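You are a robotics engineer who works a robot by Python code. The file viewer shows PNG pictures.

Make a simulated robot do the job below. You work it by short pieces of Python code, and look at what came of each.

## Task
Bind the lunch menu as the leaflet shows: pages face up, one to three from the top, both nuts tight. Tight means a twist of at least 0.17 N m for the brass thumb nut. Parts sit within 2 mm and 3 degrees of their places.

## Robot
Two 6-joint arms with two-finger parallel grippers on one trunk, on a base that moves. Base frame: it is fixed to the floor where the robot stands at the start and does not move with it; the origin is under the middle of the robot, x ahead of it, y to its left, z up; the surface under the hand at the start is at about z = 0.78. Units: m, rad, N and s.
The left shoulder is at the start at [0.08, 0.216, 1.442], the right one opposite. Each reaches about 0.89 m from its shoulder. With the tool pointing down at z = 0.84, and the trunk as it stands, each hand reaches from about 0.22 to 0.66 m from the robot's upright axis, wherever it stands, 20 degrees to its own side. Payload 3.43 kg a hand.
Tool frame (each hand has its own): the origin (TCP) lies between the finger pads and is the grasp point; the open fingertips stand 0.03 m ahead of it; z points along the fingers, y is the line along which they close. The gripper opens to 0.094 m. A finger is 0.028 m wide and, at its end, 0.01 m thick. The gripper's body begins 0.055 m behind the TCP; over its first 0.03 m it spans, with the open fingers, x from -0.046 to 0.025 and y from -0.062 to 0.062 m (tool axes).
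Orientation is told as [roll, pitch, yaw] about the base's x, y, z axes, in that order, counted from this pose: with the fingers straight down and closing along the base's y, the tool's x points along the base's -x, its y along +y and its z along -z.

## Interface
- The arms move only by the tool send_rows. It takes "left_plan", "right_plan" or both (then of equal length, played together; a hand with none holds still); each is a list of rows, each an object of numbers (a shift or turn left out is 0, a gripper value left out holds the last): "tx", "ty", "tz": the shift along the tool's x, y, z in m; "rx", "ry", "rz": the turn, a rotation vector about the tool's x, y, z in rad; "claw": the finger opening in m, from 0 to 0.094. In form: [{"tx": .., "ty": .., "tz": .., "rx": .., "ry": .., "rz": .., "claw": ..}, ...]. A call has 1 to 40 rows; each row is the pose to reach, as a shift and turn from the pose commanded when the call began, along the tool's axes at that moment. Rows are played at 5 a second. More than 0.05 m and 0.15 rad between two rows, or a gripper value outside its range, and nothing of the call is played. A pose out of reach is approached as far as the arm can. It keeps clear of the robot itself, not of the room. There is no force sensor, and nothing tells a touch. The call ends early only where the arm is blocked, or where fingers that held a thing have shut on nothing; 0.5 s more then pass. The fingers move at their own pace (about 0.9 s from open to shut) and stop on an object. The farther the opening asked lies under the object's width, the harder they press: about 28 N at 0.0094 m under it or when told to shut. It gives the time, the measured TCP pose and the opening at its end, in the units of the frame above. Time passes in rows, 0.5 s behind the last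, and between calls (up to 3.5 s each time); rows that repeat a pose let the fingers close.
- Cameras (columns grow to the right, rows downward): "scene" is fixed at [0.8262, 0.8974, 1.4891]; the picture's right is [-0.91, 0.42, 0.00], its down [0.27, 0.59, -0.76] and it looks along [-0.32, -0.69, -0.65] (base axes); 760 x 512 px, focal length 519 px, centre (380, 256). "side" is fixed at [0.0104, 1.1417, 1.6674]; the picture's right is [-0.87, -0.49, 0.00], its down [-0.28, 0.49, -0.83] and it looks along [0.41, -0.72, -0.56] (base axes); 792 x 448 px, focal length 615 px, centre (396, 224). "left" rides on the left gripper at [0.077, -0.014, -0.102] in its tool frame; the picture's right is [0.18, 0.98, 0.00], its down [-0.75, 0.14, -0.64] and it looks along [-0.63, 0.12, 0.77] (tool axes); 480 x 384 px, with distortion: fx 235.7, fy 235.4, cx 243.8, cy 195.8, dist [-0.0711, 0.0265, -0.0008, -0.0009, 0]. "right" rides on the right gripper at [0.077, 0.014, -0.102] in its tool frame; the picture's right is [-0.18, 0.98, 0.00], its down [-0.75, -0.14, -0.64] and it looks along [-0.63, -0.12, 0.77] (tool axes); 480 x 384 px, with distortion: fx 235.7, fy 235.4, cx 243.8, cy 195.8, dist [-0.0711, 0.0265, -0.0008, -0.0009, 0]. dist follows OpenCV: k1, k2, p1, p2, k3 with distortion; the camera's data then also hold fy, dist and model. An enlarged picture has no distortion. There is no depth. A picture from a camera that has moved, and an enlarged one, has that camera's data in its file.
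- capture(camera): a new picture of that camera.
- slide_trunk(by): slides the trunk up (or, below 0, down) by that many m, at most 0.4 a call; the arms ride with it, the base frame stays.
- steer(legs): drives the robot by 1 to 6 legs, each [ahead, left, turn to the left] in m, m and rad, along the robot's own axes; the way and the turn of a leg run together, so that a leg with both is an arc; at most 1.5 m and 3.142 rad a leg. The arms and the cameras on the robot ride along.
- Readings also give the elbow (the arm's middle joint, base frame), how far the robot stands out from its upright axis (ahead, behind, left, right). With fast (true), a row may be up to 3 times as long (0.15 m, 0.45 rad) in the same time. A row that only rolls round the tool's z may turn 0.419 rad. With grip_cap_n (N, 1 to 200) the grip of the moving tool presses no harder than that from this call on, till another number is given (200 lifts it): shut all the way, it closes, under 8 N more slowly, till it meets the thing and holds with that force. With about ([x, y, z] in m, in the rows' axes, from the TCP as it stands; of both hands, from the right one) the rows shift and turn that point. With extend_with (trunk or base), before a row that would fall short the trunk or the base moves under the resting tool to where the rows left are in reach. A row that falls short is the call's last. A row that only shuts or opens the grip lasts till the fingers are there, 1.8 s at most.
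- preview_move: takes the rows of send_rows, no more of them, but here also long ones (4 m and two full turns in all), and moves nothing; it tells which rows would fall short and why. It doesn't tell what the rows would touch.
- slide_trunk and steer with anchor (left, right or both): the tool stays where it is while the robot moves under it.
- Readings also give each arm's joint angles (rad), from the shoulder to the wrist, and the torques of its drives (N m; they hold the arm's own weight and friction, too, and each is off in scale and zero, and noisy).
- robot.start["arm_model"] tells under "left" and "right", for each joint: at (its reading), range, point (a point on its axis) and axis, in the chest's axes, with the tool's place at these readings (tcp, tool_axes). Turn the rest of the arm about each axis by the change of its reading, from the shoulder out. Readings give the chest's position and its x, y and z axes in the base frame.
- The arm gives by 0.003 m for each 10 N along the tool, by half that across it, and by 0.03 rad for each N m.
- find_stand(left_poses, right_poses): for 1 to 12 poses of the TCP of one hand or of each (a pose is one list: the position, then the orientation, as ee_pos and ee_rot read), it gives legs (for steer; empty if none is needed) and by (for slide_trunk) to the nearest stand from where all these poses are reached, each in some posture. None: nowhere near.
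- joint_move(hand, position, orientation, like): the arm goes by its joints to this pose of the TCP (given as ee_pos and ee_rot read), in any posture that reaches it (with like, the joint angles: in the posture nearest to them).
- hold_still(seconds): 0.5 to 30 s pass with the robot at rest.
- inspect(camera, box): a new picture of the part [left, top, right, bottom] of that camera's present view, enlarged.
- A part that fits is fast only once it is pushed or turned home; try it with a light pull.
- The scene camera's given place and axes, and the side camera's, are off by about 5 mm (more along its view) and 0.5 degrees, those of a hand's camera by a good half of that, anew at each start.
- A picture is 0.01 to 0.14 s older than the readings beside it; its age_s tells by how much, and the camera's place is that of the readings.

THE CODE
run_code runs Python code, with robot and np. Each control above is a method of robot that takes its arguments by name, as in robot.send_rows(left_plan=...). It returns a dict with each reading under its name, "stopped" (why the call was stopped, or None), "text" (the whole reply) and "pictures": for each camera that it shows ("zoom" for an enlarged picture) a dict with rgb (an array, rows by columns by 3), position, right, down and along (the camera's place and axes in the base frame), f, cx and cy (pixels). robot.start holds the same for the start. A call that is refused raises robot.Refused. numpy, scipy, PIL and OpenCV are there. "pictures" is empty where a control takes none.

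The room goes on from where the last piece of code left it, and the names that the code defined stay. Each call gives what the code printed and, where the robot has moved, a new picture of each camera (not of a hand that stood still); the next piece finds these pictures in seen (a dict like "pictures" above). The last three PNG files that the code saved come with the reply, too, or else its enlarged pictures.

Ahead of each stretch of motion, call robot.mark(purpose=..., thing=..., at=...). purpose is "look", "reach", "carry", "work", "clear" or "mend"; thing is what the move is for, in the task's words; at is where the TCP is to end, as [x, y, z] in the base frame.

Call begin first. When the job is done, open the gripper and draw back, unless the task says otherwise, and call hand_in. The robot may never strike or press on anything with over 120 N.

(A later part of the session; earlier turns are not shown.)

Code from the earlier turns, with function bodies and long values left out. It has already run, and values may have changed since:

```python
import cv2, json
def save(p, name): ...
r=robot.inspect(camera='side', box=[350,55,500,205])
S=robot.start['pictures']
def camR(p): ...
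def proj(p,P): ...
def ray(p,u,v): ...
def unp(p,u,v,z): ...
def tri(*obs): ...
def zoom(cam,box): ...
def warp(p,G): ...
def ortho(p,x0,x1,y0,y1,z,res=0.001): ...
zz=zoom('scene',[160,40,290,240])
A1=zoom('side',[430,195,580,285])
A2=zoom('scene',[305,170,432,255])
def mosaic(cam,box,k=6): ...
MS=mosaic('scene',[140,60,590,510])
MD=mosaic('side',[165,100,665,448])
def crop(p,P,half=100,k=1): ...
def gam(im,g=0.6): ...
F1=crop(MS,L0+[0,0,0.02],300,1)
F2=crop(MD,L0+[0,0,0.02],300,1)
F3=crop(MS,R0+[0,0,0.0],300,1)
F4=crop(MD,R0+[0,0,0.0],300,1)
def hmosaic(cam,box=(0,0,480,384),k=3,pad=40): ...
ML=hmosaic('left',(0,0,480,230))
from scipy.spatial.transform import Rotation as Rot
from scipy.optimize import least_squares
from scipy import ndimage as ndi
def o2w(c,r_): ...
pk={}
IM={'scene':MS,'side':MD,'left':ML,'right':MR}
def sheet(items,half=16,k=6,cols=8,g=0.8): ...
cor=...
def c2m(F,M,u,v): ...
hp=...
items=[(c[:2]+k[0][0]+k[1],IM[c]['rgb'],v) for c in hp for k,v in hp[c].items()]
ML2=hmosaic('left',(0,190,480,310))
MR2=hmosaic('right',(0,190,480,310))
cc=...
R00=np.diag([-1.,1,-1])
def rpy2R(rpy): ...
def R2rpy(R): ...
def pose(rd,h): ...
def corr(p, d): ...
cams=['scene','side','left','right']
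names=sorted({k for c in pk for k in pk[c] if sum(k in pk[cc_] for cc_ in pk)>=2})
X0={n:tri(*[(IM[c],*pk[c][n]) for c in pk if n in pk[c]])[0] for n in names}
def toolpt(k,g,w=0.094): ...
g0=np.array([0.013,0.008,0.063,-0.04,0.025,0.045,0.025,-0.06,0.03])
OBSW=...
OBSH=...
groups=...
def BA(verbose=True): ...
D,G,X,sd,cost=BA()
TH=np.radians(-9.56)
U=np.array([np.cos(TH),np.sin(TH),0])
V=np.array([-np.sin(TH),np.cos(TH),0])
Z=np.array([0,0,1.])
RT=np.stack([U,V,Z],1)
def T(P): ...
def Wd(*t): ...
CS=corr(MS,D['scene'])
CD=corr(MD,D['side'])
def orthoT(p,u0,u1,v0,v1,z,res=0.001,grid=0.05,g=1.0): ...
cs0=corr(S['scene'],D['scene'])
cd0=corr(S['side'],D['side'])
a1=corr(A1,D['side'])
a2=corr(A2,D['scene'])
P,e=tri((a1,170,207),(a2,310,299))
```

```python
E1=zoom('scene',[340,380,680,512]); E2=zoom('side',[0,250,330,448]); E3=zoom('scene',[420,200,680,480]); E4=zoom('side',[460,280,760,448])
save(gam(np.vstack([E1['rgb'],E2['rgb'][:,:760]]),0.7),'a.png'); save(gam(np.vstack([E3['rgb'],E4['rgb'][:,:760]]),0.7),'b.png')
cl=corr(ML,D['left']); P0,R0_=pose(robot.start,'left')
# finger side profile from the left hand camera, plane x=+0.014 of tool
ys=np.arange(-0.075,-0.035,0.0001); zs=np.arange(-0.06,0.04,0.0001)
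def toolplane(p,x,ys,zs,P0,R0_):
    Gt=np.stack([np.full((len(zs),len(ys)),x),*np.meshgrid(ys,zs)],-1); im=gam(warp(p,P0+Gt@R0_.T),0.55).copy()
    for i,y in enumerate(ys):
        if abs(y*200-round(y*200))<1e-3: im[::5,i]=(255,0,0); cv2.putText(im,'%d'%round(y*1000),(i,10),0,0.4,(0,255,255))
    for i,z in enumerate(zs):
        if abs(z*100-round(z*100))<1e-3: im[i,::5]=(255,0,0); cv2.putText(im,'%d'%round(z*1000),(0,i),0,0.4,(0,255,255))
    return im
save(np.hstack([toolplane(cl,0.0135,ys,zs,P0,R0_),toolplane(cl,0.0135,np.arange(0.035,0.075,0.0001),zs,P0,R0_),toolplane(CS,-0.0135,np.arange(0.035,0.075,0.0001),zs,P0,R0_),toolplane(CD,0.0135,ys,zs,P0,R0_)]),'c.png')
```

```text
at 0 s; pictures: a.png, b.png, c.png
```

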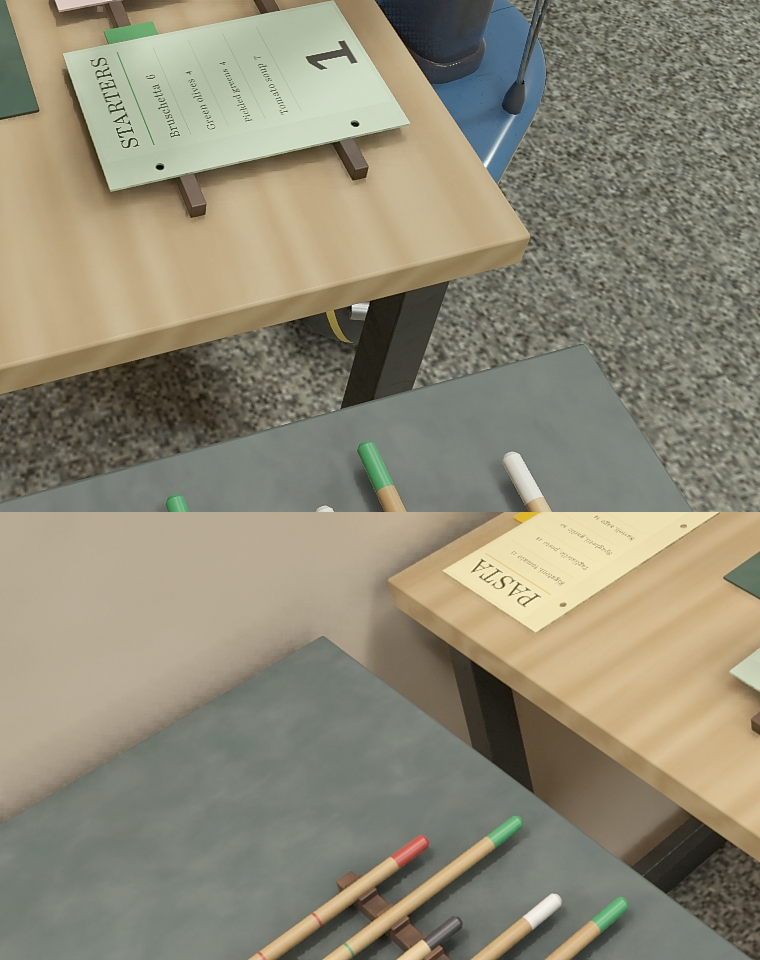

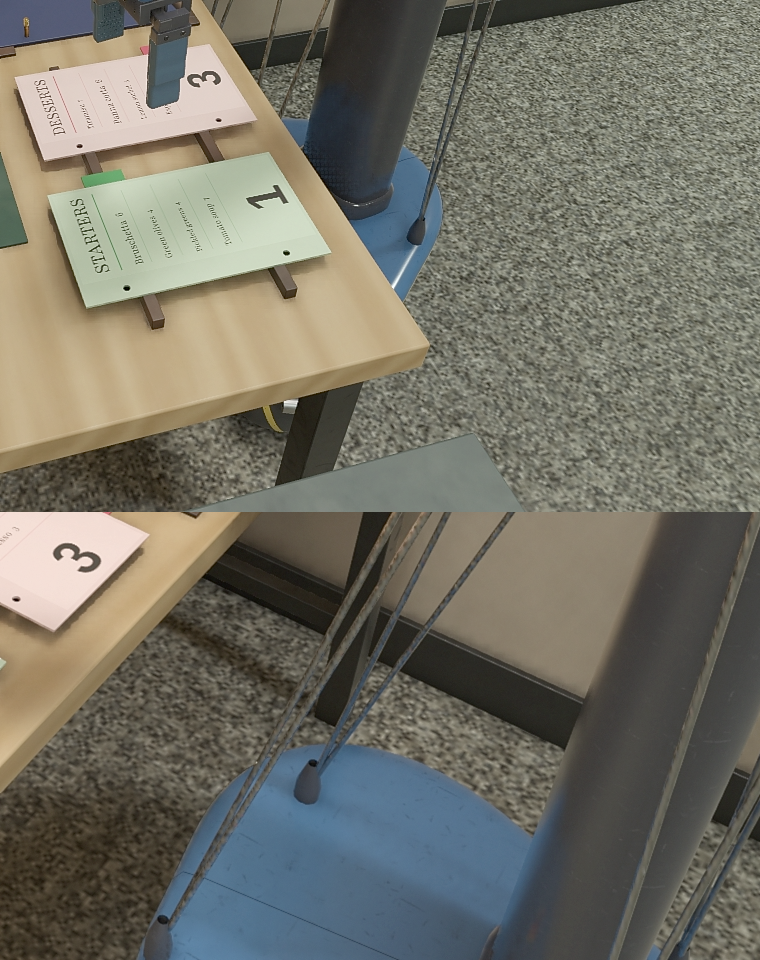

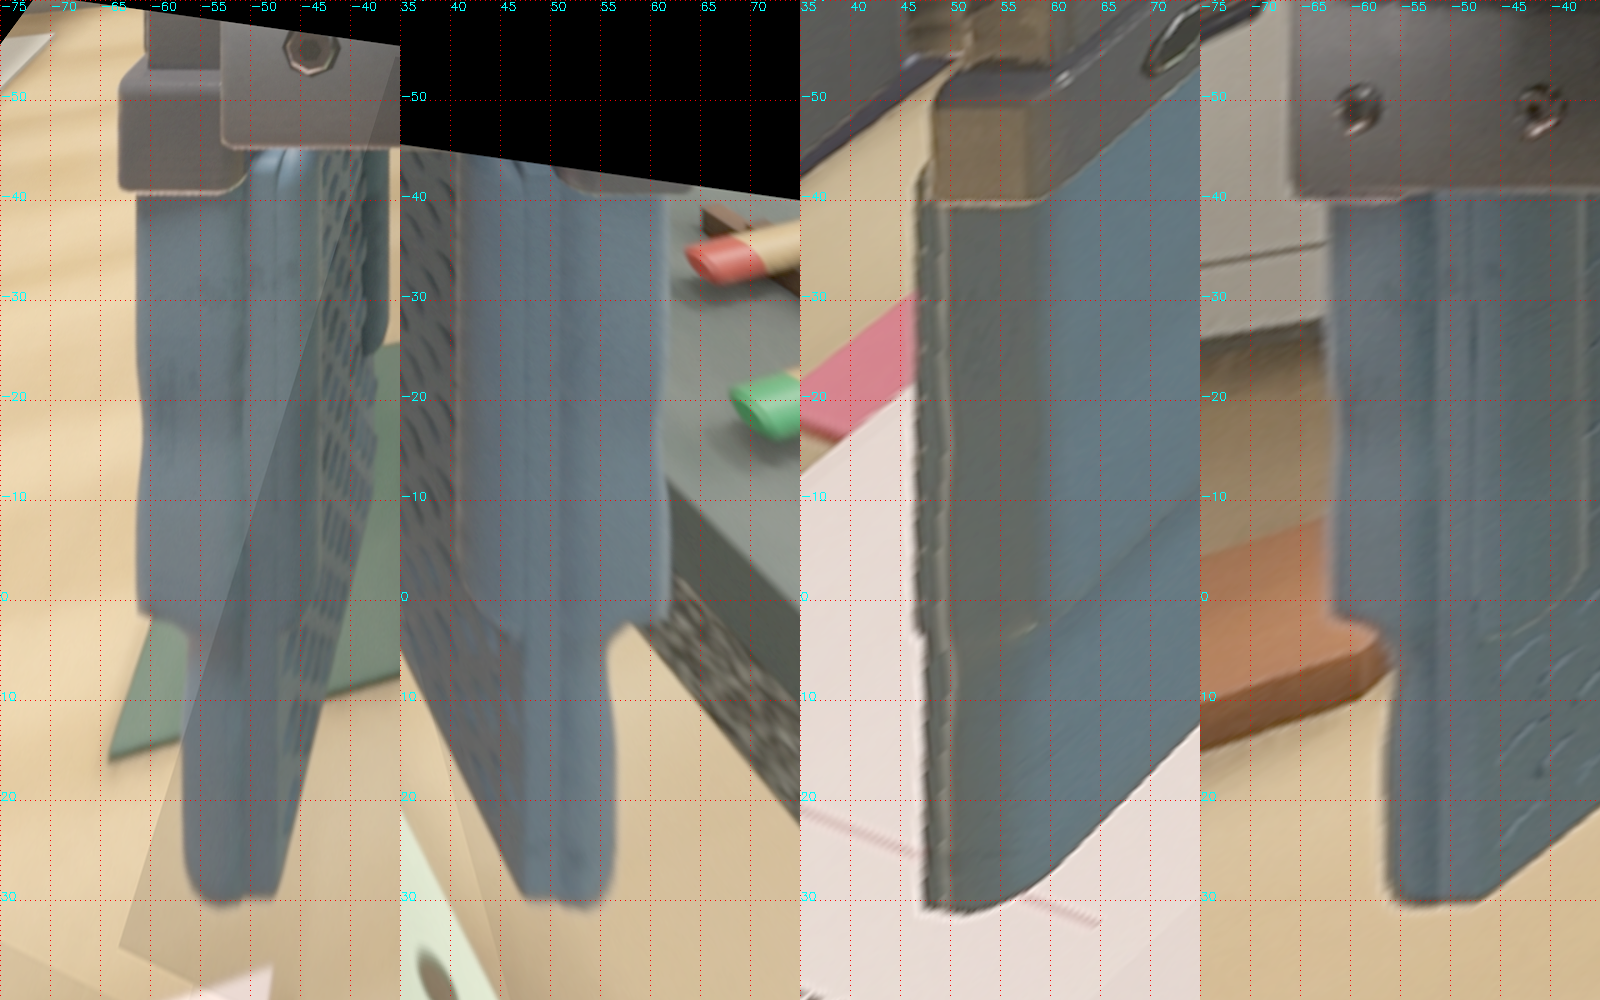

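```python
e1=corr(E1,D['scene']);e2=corr(E2,D['side']);e3=corr(E3,D['scene']);e4=corr(E4,D['side'])
for a,b in (((366,450),(621,904-512)),((176,503),(516,822-512)),((325,513),(555,901-512))):
    P,e=tri((e1,*a),(e2,*b));print('stick',T(P),e)
for a,b in (((1523,559),(621,904-512)),((1334,738),(516,822-512)),((1490,641),(555,901-512)),((1357,804),(423,841-512))):
    P,e=tri((cl,*a),(e2,*b));print('stickL',T(P),e)
for z in (0.70,0.72,0.74,0.76,0.78):
    print(z,T(unp(e1,585,343,z)),T(unp(e1,0,497,z)),T(unp(e2,324,636-512,z)),T(unp(e2,720,940-512,z)))
print('leg R',T(unp(e4,316,715-512,0)),T(unp(e4,337,725-512,0)),'wall R',T(unp(e4,560,750-512,0)))
P,e=tri((e3,420,219),(e4,683,945-512));print('rear stay',P,e)
for z in (0.2,0.25,0.3): print(z,unp(e4,313,763-512,z),unp(e4,163,919-512,z),unp(e3,420,219,z))
save(gam(zoom('side',[480,0,792,448])['rgb'],0.7),'a.png'); save(gam(zoom('scene',[400,0,760,350])['rgb'],0.7),'b.png')
AM=robot.start['arm_model']
def fk(h,q):
    m=AM[h]; R=np.eye(3); t=np.zeros(3); pts=[]
    for i in range(7):
        a=np.array(m['axis'][i]); p=np.array(m['point'][i]); pts.append(R@p+t)
        if i==2: continue
        Ri=Rot.from_rotvec(a/np.linalg.norm(a)*(q[i]-m['at'][i])).as_matrix()
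        t=t+R@(p-Ri@p); R=R@Ri
    return R@np.array(m['tcp'])+t, R@np.array(m['tool_axes']).T, np.array(pts)
idx=[0,1,3,4,5,6]
def ik(h,P,R,stand,q0):
    # stand: (x,y,heading,chest z)
    Rb=Rot.from_euler('z',stand[2]).as_matrix(); Pc=Rb.T@(P-np.array([stand[0],stand[1],stand[3]])); Rc=Rb.T@R
    rg=np.array(AM[h]['range'])[idx]
    def f(x):
        q=np.zeros(7);q[idx]=x; p,r_,_=fk(h,q); return np.r_[p-Pc,0.3*Rot.from_matrix(r_@Rc.T).as_rotvec()]
    s=least_squares(f,np.clip(np.array(q0)[idx],rg[:,0]+1e-4,rg[:,1]-1e-4),bounds=(rg[:,0],rg[:,1]),max_nfev=60)
    q=np.zeros(7);q[idx]=s.x; pts=fk(h,q)[2]@Rb.T+np.array([stand[0],stand[1],stand[3]])
    return q,np.linalg.norm(s.fun),pts
print(fk('left',np.zeros(7)))
```

```text
stick [0.4123 0.7315 0.7788] [0.0003, 0.0003]
stick [0.5373 0.7318 0.7799] [0.0002, 0.0002]
stick [0.453  0.7611 0.7795] [0.0002, 0.0002]
stickL [0.4127 0.7311 0.7786] [0.0002, 0.0002]
stickL [0.5381 0.7315 0.7797] [0.0005, 0.0005]
stickL [0.4548 0.7605 0.7775] [0.0004, 0.0004]
stickL [0.5797 0.7903 0.7795] [0.0001, 0.0001]
0.7 [0.1914 0.6682 0.7   ] [0.6359 0.6649 0.7   ] [0.9493 0.6659 0.7   ] [0.3764 0.6689 0.7   ]
0.72 [0.2033 0.6771 0.72  ] [0.6367 0.6739 0.72  ] [0.9259 0.6755 0.72  ] [0.3649 0.6785 0.72  ]
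0.74 [0.2153 0.686  0.74  ] [0.6375 0.6829 0.74  ] [0.9024 0.6851 0.74  ] [0.3534 0.688  0.74  ]
0.76 [0.2273 0.6949 0.76  ] [0.6382 0.6918 0.76  ] [0.879  0.6946 0.76  ] [0.3419 0.6975 0.76  ]
0.78 [0.2393 0.7037 0.78  ] [0.639  0.7008 0.78  ] [0.8556 0.7042 0.78  ] [0.3304 0.707  0.78  ]
leg R [ 0.2949 -0.5179  0.    ] [ 0.2645 -0.5189  0.    ] wall R [ 0.0121 -0.6661  0.    ]
rear stay [-0.1625  0.105   0.4089] [0.1027, 0.1027]
0.2 [ 0.1636 -0.2782  0.2   ] [0.2419 0.015  0.2   ] [-0.2461  0.0862  0.2   ]
0.25 [ 0.1585 -0.2297  0.25  ] [0.2341 0.0535 0.25  ] [-0.2046  0.1175  0.25  ]
0.3 [ 0.1533 -0.1812  0.3   ] [0.2263 0.092  0.3   ] [-0.1632  0.1488  0.3   ]
(array([ 0.0799,  0.2156, -0.8848]), array([[-1.    ,  0.0001,  0.0005],
       [ 0.0001,  1.    ,  0.0002],
       [-0.0005,  0.0002, -1.    ]]), array([[ 0.0796,  0.2156,  0.1021],
       [ 0.0796,  0.2156,  0.0002],
       [ 0.0797,  0.2156, -0.1085],
       [ 0.1167,  0.2156, -0.3622],
       [ 0.0797,  0.2156, -0.4638],
       [ 0.0798,  0.2156, -0.6798],
       [ 0.0798,  0.2156, -0.7498]]))
at 0 s; pictures: a.png, b.png
```

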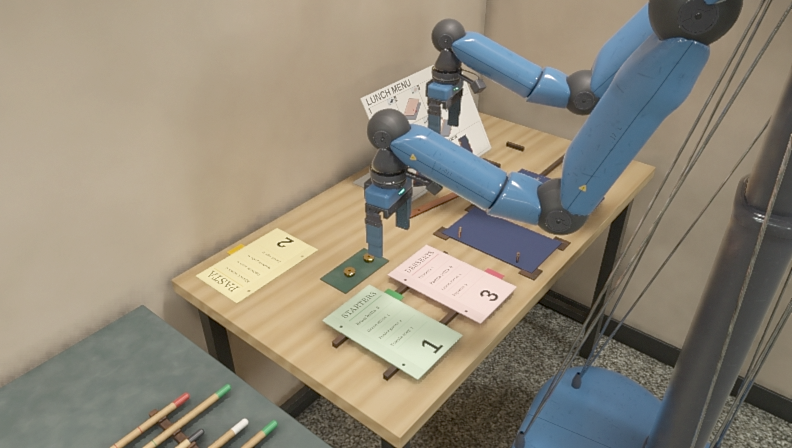

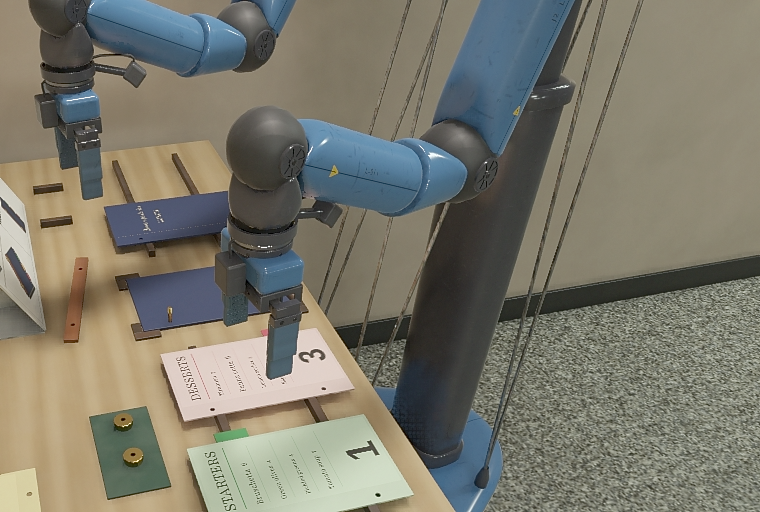

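```python
zb=corr(zoom('scene',[400,0,760,350]),D['scene'])
def plane(p,a,b):
    o,d1=ray(p,*a);_,d2=ray(p,*b);n=np.cross(d1,d2);n/=np.linalg.norm(n);return n,n@o
sidew={'FL':plane(cd0,(524,432),(757,0)),'FR':plane(cd0,(580,372),(790,72))}
scw={'a':plane(zb,(320,300),(408,0)),'b':plane(zb,(330,312),(431,0)),'c':plane(zb,(357,360),(445,0)),'d':plane(zb,(373,385),(443,207))}
for k,(n1,d1) in sidew.items():
    for j,(n2,d2) in scw.items():
        print(k,j,[np.linalg.solve(np.array([n1,n2,Z]),[d1,d2,z]).round(3) for z in (0.27,0.78,1.3)])
c_=corr(r['pictures']['zoom'],D['side']); zz_=corr(zz,D['scene'])
print('leaflet top left',T(tri((zz_,245,228),(c_,204,130))[0]),'bottom left',T(unp(zz_,499,477,0.782)))
def standT(u,v,hd,z): 
    p=Wd(u,v,0); return (p[0],p[1],TH+np.radians(hd),z)
def Rv(yaw,tilt=0): # tool down, yaw in table axes (deg), tilt about closing axis (tip outward +)
    return RT@Rot.from_euler('z',yaw,degrees=True).as_matrix()@Rot.from_euler('y',-tilt,degrees=True).as_matrix()@R00
def Rh(h,yaw,pitch,roll=0): # tool level, closing vertically, camera on the outer side
    B=np.array([[0,0,1],[1,0,0],[0,1,0.]]) if h=='left' else np.array([[0,0,1],[-1,0,0],[0,-1,0.]])
    return RT@Rot.from_euler('ZYX',[yaw,pitch,roll],degrees=True).as_matrix()@B
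qL=np.array(robot.start['left_joint angles']);qR=np.array(robot.start['right_joint angles'])
for st in (standT(0.07,0.22,2,1.27),standT(0.08,0.22,0,1.26),standT(0.06,0.22,0,1.25)):
    print(st); q=qL
    for P,R in ((Wd(0.782,0.485,0.811),Rv(0)),(Wd(0.782,0.485,0.811),Rv(0,8)),(Wd(0.62,0.576,0.811),Rv(-112)),(Wd(0.5,0.64,0.87),Rh('left',-22,50)),(Wd(0.47,0.655,0.83),Rh('left',-22,15))):
        q,e,pts=ik('left',P,R,st,q);print(q.round(2),round(e,4),T(pts[3]).round(3),T(pts[5]).round(3))
```

```text
FL a [array([ 0.219, -0.08 ,  0.27 ]), array([ 0.123, -0.081,  0.78 ]), array([ 0.025, -0.083,  1.3  ])]
FL b [array([ 0.22, -0.05,  0.27]), array([ 0.125, -0.04 ,  0.78 ]), array([ 0.027, -0.029,  1.3  ])]
FL c [array([0.228, 0.117, 0.27 ]), array([0.129, 0.052, 0.78 ]), array([ 0.028, -0.014,  1.3  ])]
FL d [array([0.228, 0.119, 0.27 ]), array([0.132, 0.131, 0.78 ]), array([0.035, 0.143, 1.3  ])]
FR a [array([ 0.164, -0.143,  0.27 ]), array([ 0.031, -0.188,  0.78 ]), array([-0.104, -0.233,  1.3  ])]
FR b [array([ 0.17 , -0.105,  0.27 ]), array([ 0.04 , -0.133,  0.78 ]), array([-0.093, -0.162,  1.3  ])]
FR c [array([0.198, 0.084, 0.27 ]), array([ 0.055, -0.03 ,  0.78 ]), array([-0.091, -0.147,  1.3  ])]
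FR d [array([0.2  , 0.094, 0.27 ]), array([0.071, 0.076, 0.78 ]), array([-0.06 ,  0.057,  1.3  ])]
leaflet top left [0.8118 0.0491 1.0416] bottom left [0.6619 0.0504 0.782 ]
(np.float64(0.10556553286205361), np.float64(0.2053190645594088), np.float64(-0.13194689145077132), 1.27)
[ 0.04  1.09  0.    0.22  0.   -1.3  -0.07] 0.0053 [0.48  0.463 1.136] [0.776 0.485 1.018]
[ 0.04  0.85  0.    0.7   0.01 -1.41 -0.08] 0.0 [0.438 0.461 1.059] [0.754 0.485 1.014]
[ 0.25  0.43  0.    1.45  0.   -1.88 -2.24] 0.0 [0.318 0.489 0.956] [0.62  0.576 1.016]
[ 0.78  0.03  0.    2.04  0.65 -1.73 -2.55] 0.0 [0.174 0.473 0.909] [0.378 0.689 1.027]
[ 1.06 -0.09  0.    1.75  1.28 -1.51 -3.  ] 0.0149 [0.144 0.442 0.906] [0.29  0.727 0.896]
(np.float64(0.11542665509533949), np.float64(0.2036582610489973), np.float64(-0.1668534764906579), 1.26)
[ 0.08  0.91  0.    0.62  0.   -1.53 -0.08] 0.0 [0.467 0.46  1.067] [0.782 0.485 1.016]
[ 0.08  0.76  0.    0.9   0.01 -1.52 -0.08] 0.0 [0.435 0.458 1.023] [0.754 0.485 1.014]
[ 0.3   0.39  0.    1.54  0.   -1.93 -2.25] 0.0 [0.323 0.485 0.939] [0.62  0.576 1.016]
[ 0.86  0.01  0.    2.09  0.67 -1.78 -2.56] 0.0 [0.187 0.467 0.898] [0.378 0.689 1.027]
[ 1.15 -0.1   0.    1.78  1.29 -1.57 -3.  ] 0.0119 [0.16  0.435 0.896] [0.289 0.728 0.894]
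(np.float64(0.09570441062876774), np.float64(0.20697986806982027), np.float64(-0.1668534764906579), 1.25)
[ 0.08  1.12  0.    0.22  0.   -1.34 -0.08] 0.0013 [0.481 0.462 1.126] [0.781 0.485 1.016]
[ 0.08  0.85  0.    0.75  0.01 -1.47 -0.08] 0.0 [0.436 0.459 1.04 ] [0.754 0.485 1.014]
[ 0.28  0.45  0.    1.48  0.   -1.93 -2.24] 0.0 [0.322 0.489 0.939] [0.62  0.576 1.016]
[ 0.82  0.06  0.    2.07  0.66 -1.78 -2.51] 0.0 [0.18  0.478 0.891] [0.378 0.689 1.027]
[ 1.11 -0.08  0.    1.77  1.3  -1.52 -3.  ] 0.0031 [0.144 0.443 0.886] [0.287 0.729 0.886]
at 0 s; pictures: 089_zoom.png
```

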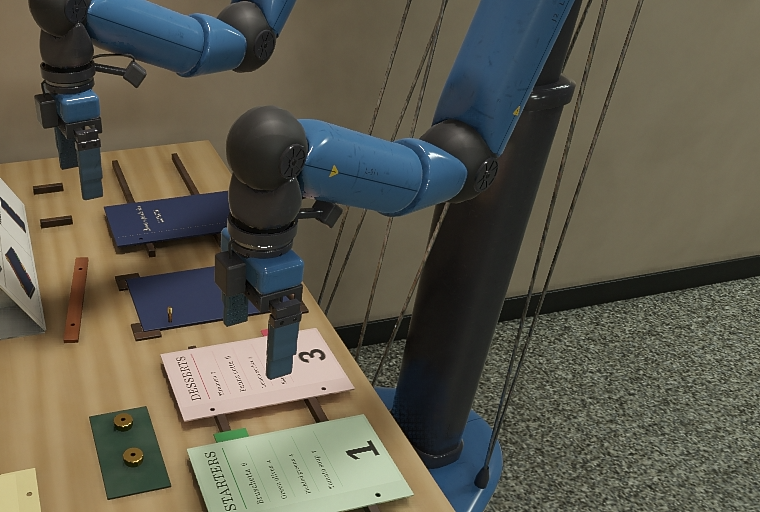

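```python
from scipy.spatial.transform import Slerp
from scipy.interpolate import PchipInterpolator
RD=robot.start; CMD={}
def show(rd=None):
    rd=rd or RD
    print('t',rd['time_s'],'stopped:',rd['stopped'],'| base',T([*rd['robot x, y, heading'][:2],0])[:2],round(np.degrees(rd['robot x, y, heading'][2]-TH),2),'chest z',rd['chest position'][2])
    for h in ('left','right'):
        P,R=pose(rd,h); s=f"{h} T{T(P)} w {rd[h+'_gripper_width']} q {np.array(rd[h+'_joint angles']).round(2)} tq {np.array(rd[h+'_joint torques'])}"
        if h in CMD: s+=f" dP {(T(P-CMD[h][0])*1000).round(1)} dR {(T(Rot.from_matrix(R@CMD[h][1].T).as_rotvec())*1000).round(1)}"
        print(s)
def sync(*hs):
    for h in hs or ('left','right'): CMD[h]=pose(RD,h)
def stand(): 
    b=RD['robot x, y, heading']; return (b[0],b[1],b[2],RD['chest position'][2])
def torows(h,L):
    P0,R0=CMD[h]; rows=[]
    for P,R,w in L:
        t=R0.T@(P-P0); rv=Rot.from_matrix(R0.T@R).as_rotvec()
        d=dict(zip(('tx','ty','tz','rx','ry','rz'),map(float,np.r_[t,rv])))
        if w is not None: d['claw']=float(np.clip(w,0,0.094))
        rows.append(d)
    return rows
def play(left=None,right=None,preview=False,quiet=False,**kw):
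    global RD
    pl={h:list(L) for h,L in (('left',left),('right',right)) if L}
    n=max(len(L) for L in pl.values())
    for h in pl: pl[h]+= [pl[h][-1]]*(n-len(pl[h]))
    if preview:
        st=max(1,int(np.ceil(n/39))); ii=sorted(set(list(range(0,n,st))+[n-1]))
        print(robot.preview_move(**{h+'_plan':torows(h,[L[i] for i in ii]) for h,L in pl.items()})['text']); return
    for i in range(0,n,40):
        RD=robot.send_rows(**{h+'_plan':torows(h,L[i:i+40]) for h,L in pl.items()},**kw)
        for h,L in pl.items(): CMD[h]=L[i:i+40][-1][:2]
        if RD['stopped']: print(RD['text']); show(); raise RuntimeError('stopped')
    if not quiet: show()
def path(way,dl=0.035,da=0.12,n=None,nmin=3):
    # smooth curve through waypoints (P,R,w), eased at both ends
    Ps=np.array([w[0] for w in way]); Rs=Rot.from_matrix([w[1] for w in way])
    seg=[max(np.linalg.norm(Ps[i+1]-Ps[i])/dl,(Rs[i].inv()*Rs[i+1]).magnitude()/da,1e-3) for i in range(len(way)-1)]
    s=np.r_[0,np.cumsum(seg)]; tot=s[-1]
    n=n or max(nmin,int(np.ceil(tot+2)))
    ra=min(2.0,n/2); tt=np.linspace(0,n,50*n+1); vel=np.minimum(1,np.minimum(tt,n-tt)/ra); cu=np.cumsum(vel); cu=(cu-cu[0])/(cu[-1]-cu[0])
    ss=np.clip(cu[50::50]*tot,0,tot); fP=PchipInterpolator(s,Ps); fR=Slerp(s,Rs)
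    ws=[w[2] if len(w)>2 else None for w in way]
    out=[]
    for x in ss:
        k=[i for i,w in enumerate(ws) if w is not None]
        out.append((fP(x),fR(x).as_matrix(),float(np.interp(x,s[k],[ws[i] for i in k])) if k else None))
    return out
def check(h,L,st=None,q=None,every=3):
    st=st or stand(); q=np.array(RD[h+'_joint angles']) if q is None else q; mx=0
    for i,(P,R,w) in enumerate(L):
        q2,e,pts=ik(h,P,R,st,q); mx=max(mx,np.abs(q2-q).max()); q=q2
        if i%every==0 or i==len(L)-1 or e>1e-3: print(i,q.round(2),round(e,4),'tcp',T(P).round(3),'elb',T(pts[3]).round(3),'wr',T(pts[5]).round(3))
    print('max joint step',round(mx,3)); return q
def leg(u,v,hd):
    b=RD['robot x, y, heading']; th=TH+np.radians(hd)-b[2]
    d=Rot.from_euler('z',-b[2]).apply(Wd(u,v,0)-[b[0],b[1],0])[:2]
    A=np.eye(2) if abs(th)<1e-6 else np.array([[np.sin(th),-(1-np.cos(th))],[1-np.cos(th),np.sin(th)]])/th
    a=np.linalg.solve(A,d); return [float(a[0]),float(a[1]),float(th)]
def mark(purpose,thing,P): robot.mark(purpose=purpose,thing=thing,at=[round(float(x),4) for x in P])
c0=np.array([0.7775,0.4545]); c1=np.array([0.600,0.592])
def pagepose(s): return np.array([c0[0]+(c1[0]-c0[0])*(0.6*s+0.4*s*s), c0[1]+(c1[1]-c0[1])*(1-(1-s)**2)]), 90-112*s
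def dragpose(s,press=0.002,a=0.015,b=-0.006):
    c,ph=pagepose(s); e=np.array([np.cos(np.radians(ph)),np.sin(np.radians(ph))]); l=np.array([-e[1],e[0]])
    tilt=7*max(0,1-s/0.3); R=Rv(ph-90,tilt)
    tip=Wd(*(c+a*e+b*l),0.7814-press+0.0135*np.sin(np.radians(tilt)))
    return tip-R[:,2]*0.03,R,None
check('left',[dragpose(s) for s in np.linspace(0,1,11)],standT(0.06,0.22,0,1.262),qL,1)
mark('reach','page 2',dragpose(0)[0])
print(leg(0.06,0.22,0))
RD=robot.steer(legs=[leg(0.06,0.22,0)]); print(RD['text']); sync(); show()
```

```text
0 [ 0.06  0.86  0.    0.7   0.01 -1.44 -0.06] 0.0 tcp [0.78  0.47  0.811] elb [0.438 0.452 1.054] wr [0.755 0.47  1.014]
1 [ 0.1   0.88  0.    0.66  0.02 -1.47 -0.3 ] 0.0 tcp [0.773 0.495 0.81 ] elb [0.441 0.466 1.061] wr [0.756 0.498 1.015]
2 [ 0.13  0.9   0.    0.63  0.02 -1.5  -0.53] 0.0 tcp [0.763 0.516 0.81 ] elb [0.443 0.477 1.065] wr [0.756 0.519 1.015]
3 [ 0.16  0.89  0.    0.65  0.   -1.54 -0.75] 0.0 tcp [0.752 0.534 0.809] elb [0.44  0.484 1.062] wr [0.753 0.534 1.014]
4 [ 0.19  0.82  0.    0.77  0.   -1.6  -0.97] 0.0 tcp [0.738 0.549 0.809] elb [0.426 0.49  1.043] wr [0.738 0.549 1.014]
5 [ 0.21  0.76  0.    0.89  0.   -1.65 -1.19] 0.0 tcp [0.722 0.561 0.809] elb [0.41  0.494 1.025] wr [0.722 0.561 1.014]
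6 [ 0.23  0.7   0.    1.01  0.   -1.71 -1.41] 0.0 tcp [0.704 0.57  0.809] elb [0.393 0.496 1.008] wr [0.704 0.57  1.014]
7 [ 0.25  0.63  0.    1.13  0.   -1.76 -1.62] 0.0 tcp [0.684 0.577 0.809] elb [0.375 0.497 0.991] wr [0.684 0.577 1.014]
8 [ 0.27  0.56  0.    1.25  0.   -1.81 -1.83] 0.0 tcp [0.662 0.581 0.809] elb [0.356 0.496 0.976] wr [0.662 0.581 1.014]
9 [ 0.29  0.49  0.    1.36  0.   -1.86 -2.05] 0.0 tcp [0.638 0.582 0.809] elb [0.335 0.493 0.96 ] wr [0.638 0.582 1.014]
10 [ 0.3   0.42  0.    1.48  0.   -1.9  -2.25] 0.0 tcp [0.612 0.581 0.809] elb [0.313 0.489 0.946] wr [0.612 0.581 1.014]
max joint step 1.058
[0.07904421163911596, 0.21650766346871683, -0.1658534764906579]
time_s: 2.4
left_ee_pos: [0.6371, 0.4422, 0.9922]
left_ee_rot: [-0.001, 0.003, -0.162]
left_gripper_width: 0.094
left_joint angles: [0.223, 0.243, 0.0, 1.759, 0.0, -2.002, -0.223]
left_joint torques: [-0.28, 11.26, -0.11, 8.29, 0.19, -0.1, 0.04]
left_elbow: [0.3297, 0.4225, 1.0985]
right_ee_pos: [0.6485, 0.042, 1.0336]
right_ee_rot: [-0.001, 0.002, -0.161]
right_gripper_width: 0.094
right_joint angles: [-0.265, 0.499, 0.0, 1.503, 0.0, -2.002, 0.265]
right_joint torques: [-0.52, 21.14, -0.41, 6.81, -0.03, 0.04, 0.06]
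right_elbow: [0.3407, 0.0089, 1.1406]
trunk travel left (down, up): [-0.773, 0.067]
robot x, y, heading: [0.1004, 0.2135, -0.168]
stands out: [0.621, 0.383, 0.374, 0.346]
chest position: [0.097, 0.2142, 1.4424]
chest axes: [[0.987, -0.161, -0.0008], [0.161, 0.987, -0.0012], [0.001, 0.0011, 1.0]]
t 2.4 stopped: None | base [0.0635 0.2272] -0.07 chest z 1.4424
left T[0.5548 0.5419 0.9922] w 0.094 q [ 0.22  0.24  0.    1.76  0.   -2.   -0.22] tq [-0.28 11.26 -0.11  8.29  0.19 -0.1   0.04] dP [0. 0. 0.] dR [0. 0. 0.]
right T[0.6325 0.1491 1.0336] w 0.094 q [-0.26  0.5   0.    1.5   0.   -2.    0.26] tq [-0.52 21.14 -0.41  6.81 -0.03  0.04  0.06] dP [0. 0. 0.] dR [0. 0. 0.]
at 2 s; pictures: scene, right, left, side
```

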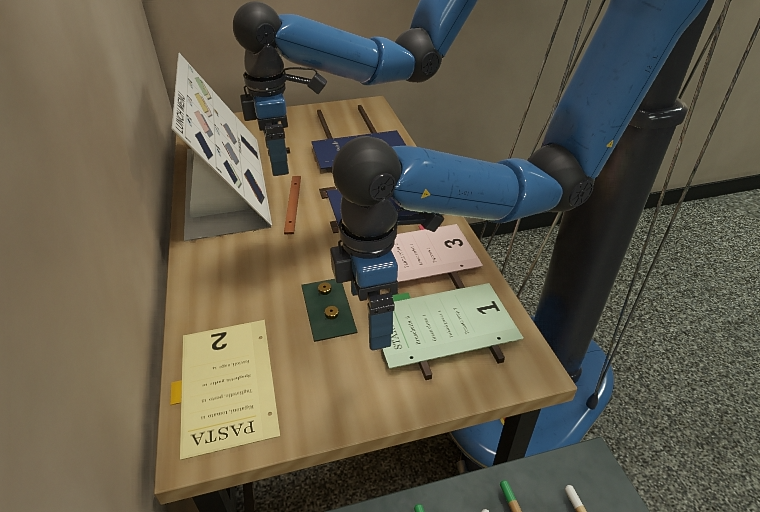

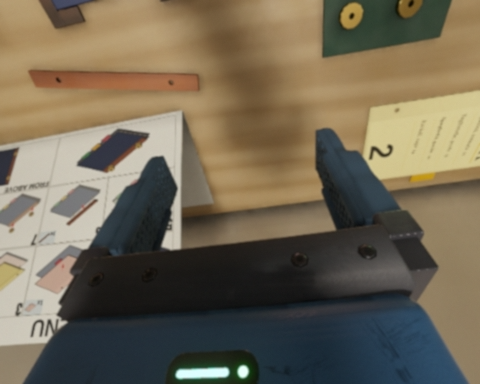

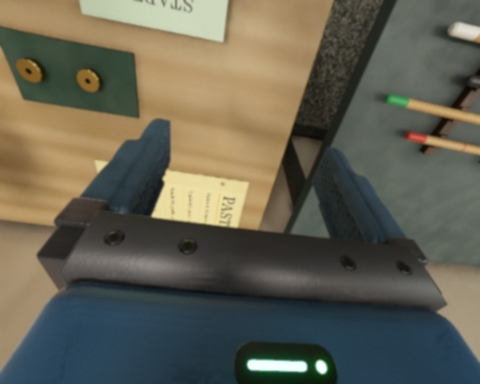

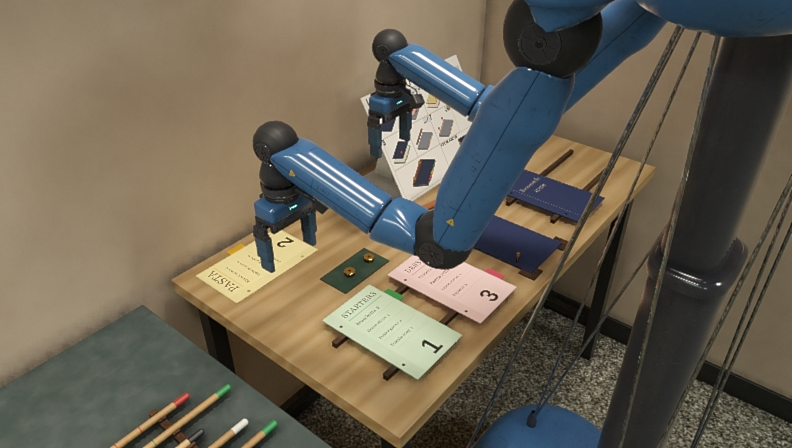

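```python
def look(cam,P,half=None):
    # 6x enlarged picture centred on world point P, with corrected camera data
    b=seen[cam] if cam in ('scene','side') and cam in seen else robot.capture(camera=cam)['pictures'][cam]
    u,v=proj(corr(b,D[cam]),P); Hh,Ww=b['rgb'].shape[:2]
    tw=int(np.ceil(Ww/6)) if half is None else 2*half; th=int(tw*Hh/Ww)
    a=int(np.clip(round(u-tw/2),0,Ww-tw)); c=int(np.clip(round(v-th/2),0,Hh-th))
    z=zoom(cam,[a,c,a+tw,c+th]); q=corr(z,D[cam]); q['raw']={k:v for k,v in z.items() if k!='rgb'}; q['cam']=cam; return q
def holefit(p,P,rad=0.0036,e1=U,e2=V,search=0.002,res=0.0001):
    # circle centre in the plane through P; returns world point, pixel, radius
    n=int((rad+search+0.0012)/res); a=np.arange(-n,n+1)*res
    G_=P+a[:,None,None]*e1+a[None,:,None]*e2
    im=np.log(warp(p,G_).astype(float).mean(-1)+25); im=ndi.gaussian_filter(im,1.0)
    gy,gx=np.gradient(im); th=np.linspace(0,2*np.pi,72,endpoint=False); c,s=np.cos(th),np.sin(th)
    def sc(x):
        co=[n+(x[0]+x[2]*c)/res,n+(x[1]+x[2]*s)/res]
        g=ndi.map_coordinates(gy,co,order=1)*c+ndi.map_coordinates(gx,co,order=1)*s
        return -np.mean(np.sign(g)*np.sqrt(np.abs(g)))
    from scipy.optimize import minimize
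    gs=np.arange(-search,search+1e-9,0.0002); x0=min(((i,j,rad) for i in gs for j in gs),key=sc)
    o=minimize(lambda x:sc(x/1000),np.array(x0)*1000,method='Nelder-Mead',options=dict(initial_simplex=np.array(x0)*1000+np.vstack([np.zeros(3),0.1*np.eye(3)])))
    x=o.x/1000; Q=P+x[0]*e1+x[1]*e2; return Q,proj(p,Q),x[2],-o.fun
items=[];NEW=[]
for cam,ns in (('left',['nA','nB','p2ht']),('right',['nA','nB','sL','sR','p2hb'])):
    for n_ in ns:
        p=look(cam,X[n_]); Q,uv,rr,scv=holefit(p,X[n_],0.0035); print(cam,n_,(T(Q-X[n_])*1000).round(2),round(rr*1000,2),round(scv,3)); items.append((cam+n_,p['rgb'],uv)); NEW.append((cam,p['raw'],n_,uv,3.0))
FC={}
for n_,P in (('fht',Wd(0.469,-0.158,0.7972)),('fhb',Wd(0.309,-0.158,0.7972))):
    for cam in ('side','scene'):
        p=look(cam,P) if cam=='side' else CS; Q,uv,rr,scv=holefit(p,P,0.0036,search=0.003); print(cam,n_,T(Q),round(rr*1000,2),round(scv,3)); items.append((cam+n_,p['rgb'],uv)); FC[cam,n_]=(p,*uv)
print('fht',T(tri(FC['side','fht'],FC['scene','fht'])[0]))
save(sheet(items,24,4),'a.png'); save(orthoT(look('side',Wd(0.36,-0.22,0.797)),0.2,0.53,-0.33,-0.1,0.7972,0.0004),'b.png')
P,R,_=dragpose(0,press=-0.022)
L=path([(*CMD['left'],None),(P+[0,0,0.18],R,None)])
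play(left=L,preview=True)
play(left=L)
RD=robot.slide_trunk(by=-0.18); sync(); show()
```

```text
left nA [1.23 1.03 0.  ] 3.14 0.462
left nB [1.2  0.95 0.  ] 3.18 0.447
left p2ht [1.05 0.71 0.  ] 3.41 0.245
right nA [1.96 0.54 0.  ] 3.19 0.373
right nB [1.8  0.05 0.  ] 3.19 0.489
right sL [ 1.83 -0.81  0.  ] 3.61 0.27
right sR [ 1.65 -1.17  0.  ] 3.5 0.283
right p2hb [2.66 0.76 0.  ] 3.47 0.281
side fht [ 0.4684 -0.1588  0.7972] 3.26 0.28
scene fht [ 0.4685 -0.1585  0.7972] 3.31 0.322
side fhb [ 0.3088 -0.1589  0.7972] 3.28 0.298
scene fhb [ 0.311  -0.1602  0.7972] 3.61 0.133
fht [ 0.4685 -0.1588  0.7971]
every row is in reach
t 5.0 stopped: None | base [0.0634 0.2269] -0.07 chest z 1.4412
left T[0.7785 0.4674 1.0156] w 0.094 q [ 0.04  0.85  0.    0.81  0.   -1.53 -0.04] tq [ 0.14 19.2  -0.25  9.    0.21  0.1   0.07] dP [-1.4 -2.1  0.8] dR [ 4.  -0.8  2.3]
right T[0.6316 0.1466 1.0346] w 0.094 q [-0.26  0.5   0.    1.5   0.   -2.    0.26] tq [-0.85 21.08 -0.39  6.11 -0.03  0.17  0.06] dP [-0.9 -2.5  1. ] dR [ 2. -2. -0.]
t 7.8 stopped: None | base [0.0634 0.2269] -0.07 chest z 1.2605
left T[0.7785 0.4677 0.8365] w 0.094 q [ 0.04  0.85  0.    0.81  0.   -1.53 -0.04] tq [-0.19 19.55 -0.29  8.55  0.06  0.19  0.07] dP [0. 0. 0.] dR [0. 0. 0.]
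right T[0.6309 0.1472 0.8569] w 0.094 q [-0.26  0.5   0.    1.5   0.   -2.    0.26] tq [-0.47 20.52 -0.09  6.6   0.05  0.27 -0.04] dP [0. 0. 0.] dR [0. 0. 0.]
at 8 s; pictures: scene, right, left, side, a.png, b.png
```

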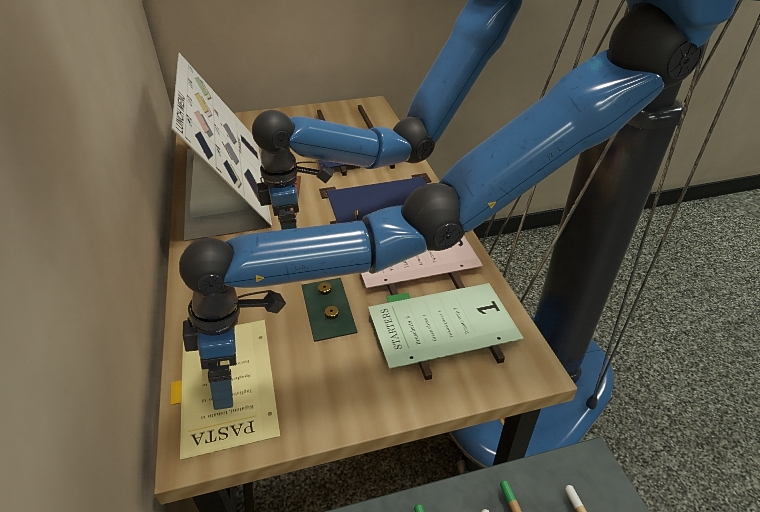

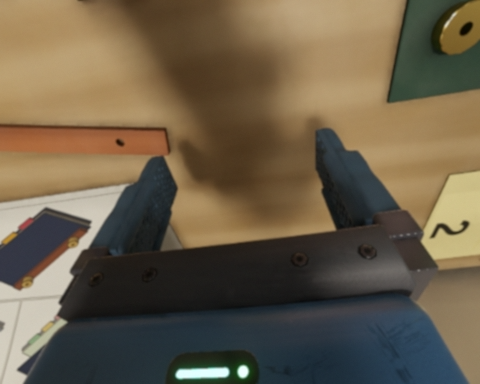

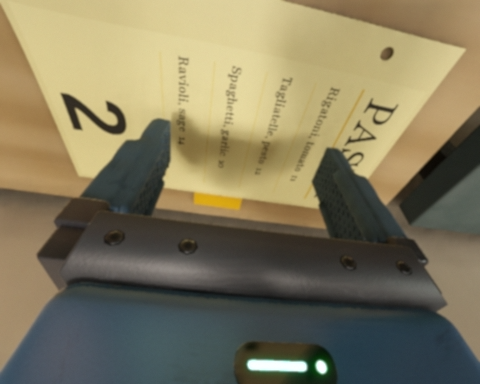

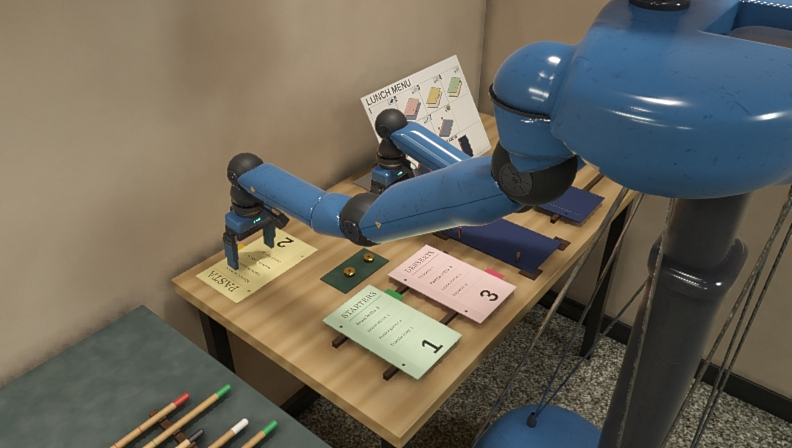

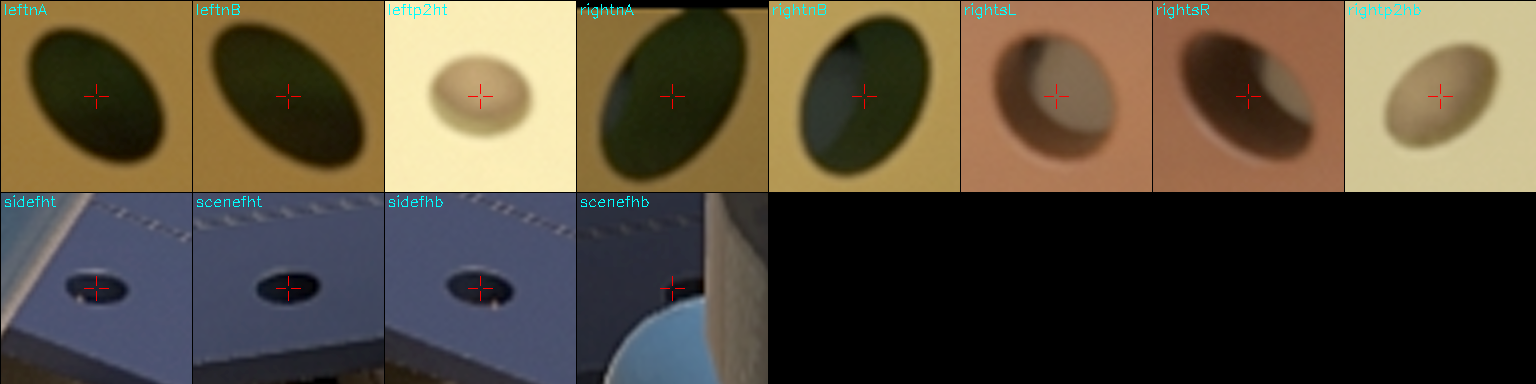

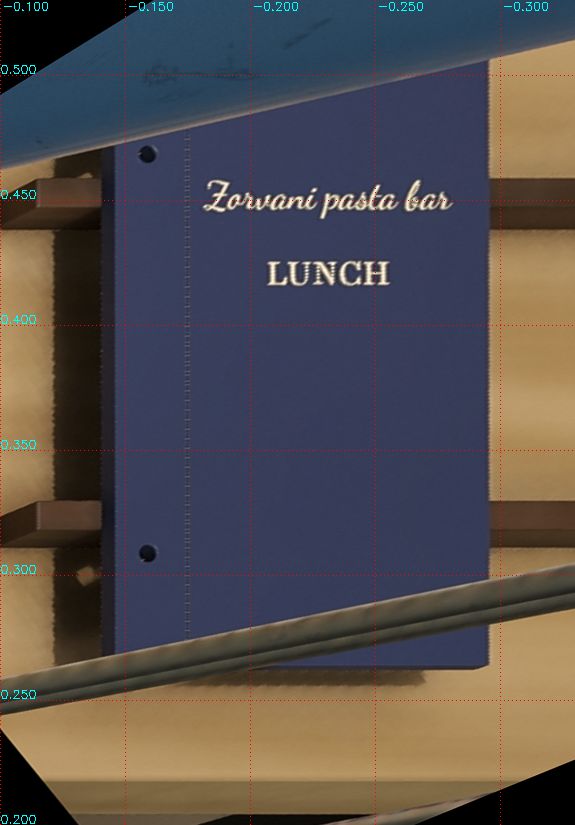

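```python
from scipy.optimize import minimize
def screwfit(p,P,e1,e2,search=0.003,rad=0.00225,res=0.0001):
    n=int((rad+search+0.0012)/res); a=np.arange(-n,n+1)*res
    im=np.log(warp(p,P+a[:,None,None]*e1+a[None,:,None]*e2).astype(float).mean(-1)+15)
    im=ndi.gaussian_filter(im,1.2); gy,gx=np.gradient(im); gm=np.sqrt(np.hypot(gy,gx))
    yy,xx=np.mgrid[-34:35,-34:35]*res; rr=np.hypot(yy,xx)
    k1=((rr<rad+0.0001)&(rr>rad-0.0009))*1.0; k2=((rr>rad+0.0003)&(rr<rad+0.0011))*1.0
    sc=ndi.correlate(gm,k1/k1.sum()-k2/k2.sum()); m=int(search/res); sub=sc[n-m:n+m+1,n-m:n+m+1]
    i,j=np.unravel_index(sub.argmax(),sub.shape); Q=P+(i-m)*res*e1+(j-m)*res*e2
    return Q,proj(p,Q),sub.max()
def handpos(h,spec,w=None,png='a.png'):
    P,R=pose(RD,h); w=RD[h+'_gripper_width'] if w is None else w; items=[];obs=[]
    for cam,ks in spec.items():
        p=look(cam,P+R@np.mean([toolpt(k,G,w) for k in ks],0))
        for k in ks:
            t=toolpt(k,G,w); e=(R[:,0],R[:,2]) if k[0] in 'su' else (R[:,1],R[:,2])
            Q,uv,s=screwfit(p,P+R@t,*e); items.append((f'{cam[:2]} {k} {s:.2f}',p['rgb'],uv)); obs.append((p,t,uv))
    s=least_squares(lambda x:np.concatenate([proj(p,P+x+R@t)-uv for p,t,uv in obs]),np.zeros(3),x_scale=0.001,loss='soft_l1')
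    print(h,'seen - read',(T(s.x)*1000).round(2),'res',s.fun.round(1),'T',T(P+s.x))
    if png: save(sheet(items,16,5,g=0.55),png)
    return P+s.x
Pm=handpos('left',{'scene':['sm','sp'],'side':['sm','sp','b1','b2','b3','b4']})
P,R=pose(RD,'left'); print(T(Rot.from_matrix(R@dragpose(0)[1].T).as_rotvec()), T(dragpose(0,press=0)[0]))
p=look('left',X['p2ht']); Q,uv,rr,scv=holefit(p,X['p2ht'],0.0035,search=0.003); print((T(Q-X['p2ht'])*1000).round(2),rr)
p['position']=p['position']+Pm-P; print(T(unp(p,*uv,X['p2ht'][2])-X['p2ht'])*1000)
```

```text
left seen - read [-1.37  0.09  0.43] res [-0.4  0.1  0.4  0.  -0.7 -0.3 -0.8 -0.3  0.9 -0.3  0.7 -0.2  0.   0.4  0.1  0.6] T [0.7772 0.4678 0.8369]
[ 0.004  -0.0008  0.0023] [0.7798 0.4695 0.8128]
[ 2.03 -0.13  0.  ] 0.003483213800568891
[0.7317 0.2024 0.    ]
at 8 s; pictures: a.png
```

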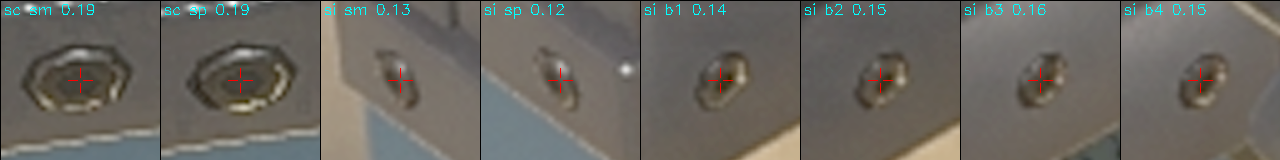

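```python
CMD['left']=(Pm,Rot.from_rotvec(Wd(0.003,0,0.002)).as_matrix()@dragpose(0)[1])
PR=0.0025
mark('work','page 2',dragpose(1,PR)[0])
L=[dragpose(0,p_) for p_ in (-0.015,-0.006,-0.001,0.0015,PR)]+[dragpose(s,PR) for s in (0.01,0.04,0.08,0.12,0.16,0.2,0.24,0.28,0.31,0.33)]
play(left=L)
def p2meas(c,ph,z=0.7814,search=0.004):
    e=np.array([np.cos(np.radians(ph)),np.sin(np.radians(ph))]); l=np.array([-e[1],e[0]])
    return [c+a*e+0.0613*l for a in (0.08,-0.08)]
def top(cam,u0,u1,v0,v1,z,res=0.0005,grid=0.05,g=1.0):
    b=corr(S[cam],D[cam]); uv=proj(b,np.array([Wd(u,v,z) for u in (u0,u1) for v in (v0,v1)])); Hh,Ww=b['rgb'].shape[:2]
    lo=np.clip(uv.min(0),0,[Ww,Hh]);hi=np.clip(uv.max(0),0,[Ww,Hh]); p=corr(zoom(cam,[*lo,*hi]),D[cam]); return orthoT(p,u0,u1,v0,v1,z,res,grid,g)
def drawpage(im,c,ph,u1,v1,res=0.0005):
    e=np.array([np.cos(np.radians(ph)),np.sin(np.radians(ph))]); l=np.array([-e[1],e[0]])
    pts=np.array([c+a*0.1217*e+b*0.0723*l for a,b in ((1,1),(1,-1),(-1,-1),(-1,1))])
    cv2.polylines(im,[np.round(np.c_[(v1-pts[:,1])/res,(u1-pts[:,0])/res]).astype(np.int32)],True,(0,0,255),1); return im
save(np.hstack([drawpage(top(c,0.5,0.92,0.33,0.73,0.7814),*pagepose(0.33),0.92,0.73) for c in ('scene','side')]),'a.png')
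```

```text
t 11.3 stopped: None | base [0.0634 0.2269] -0.07 chest z 1.262
left T[0.7523 0.5373 0.8124] w 0.094 q [ 0.15  0.89  0.    0.65  0.01 -1.54 -0.8 ] tq [ 1.28 16.18 -0.33  6.39 -0.88 -0.27 -0.15] dP [ 3.9 -1.3  3.5] dR [-10.2   1.4   1.9]
right T[0.6314 0.1467 0.8552] w 0.094 q [-0.26  0.5   0.    1.5   0.   -2.    0.26] tq [-1.07 20.66 -0.47  6.55  0.06  0.22  0.1 ] dP [ 0.5 -0.5 -1.7] dR [0. 0. 0.]
at 11 s; pictures: scene, left, side, a.png
```

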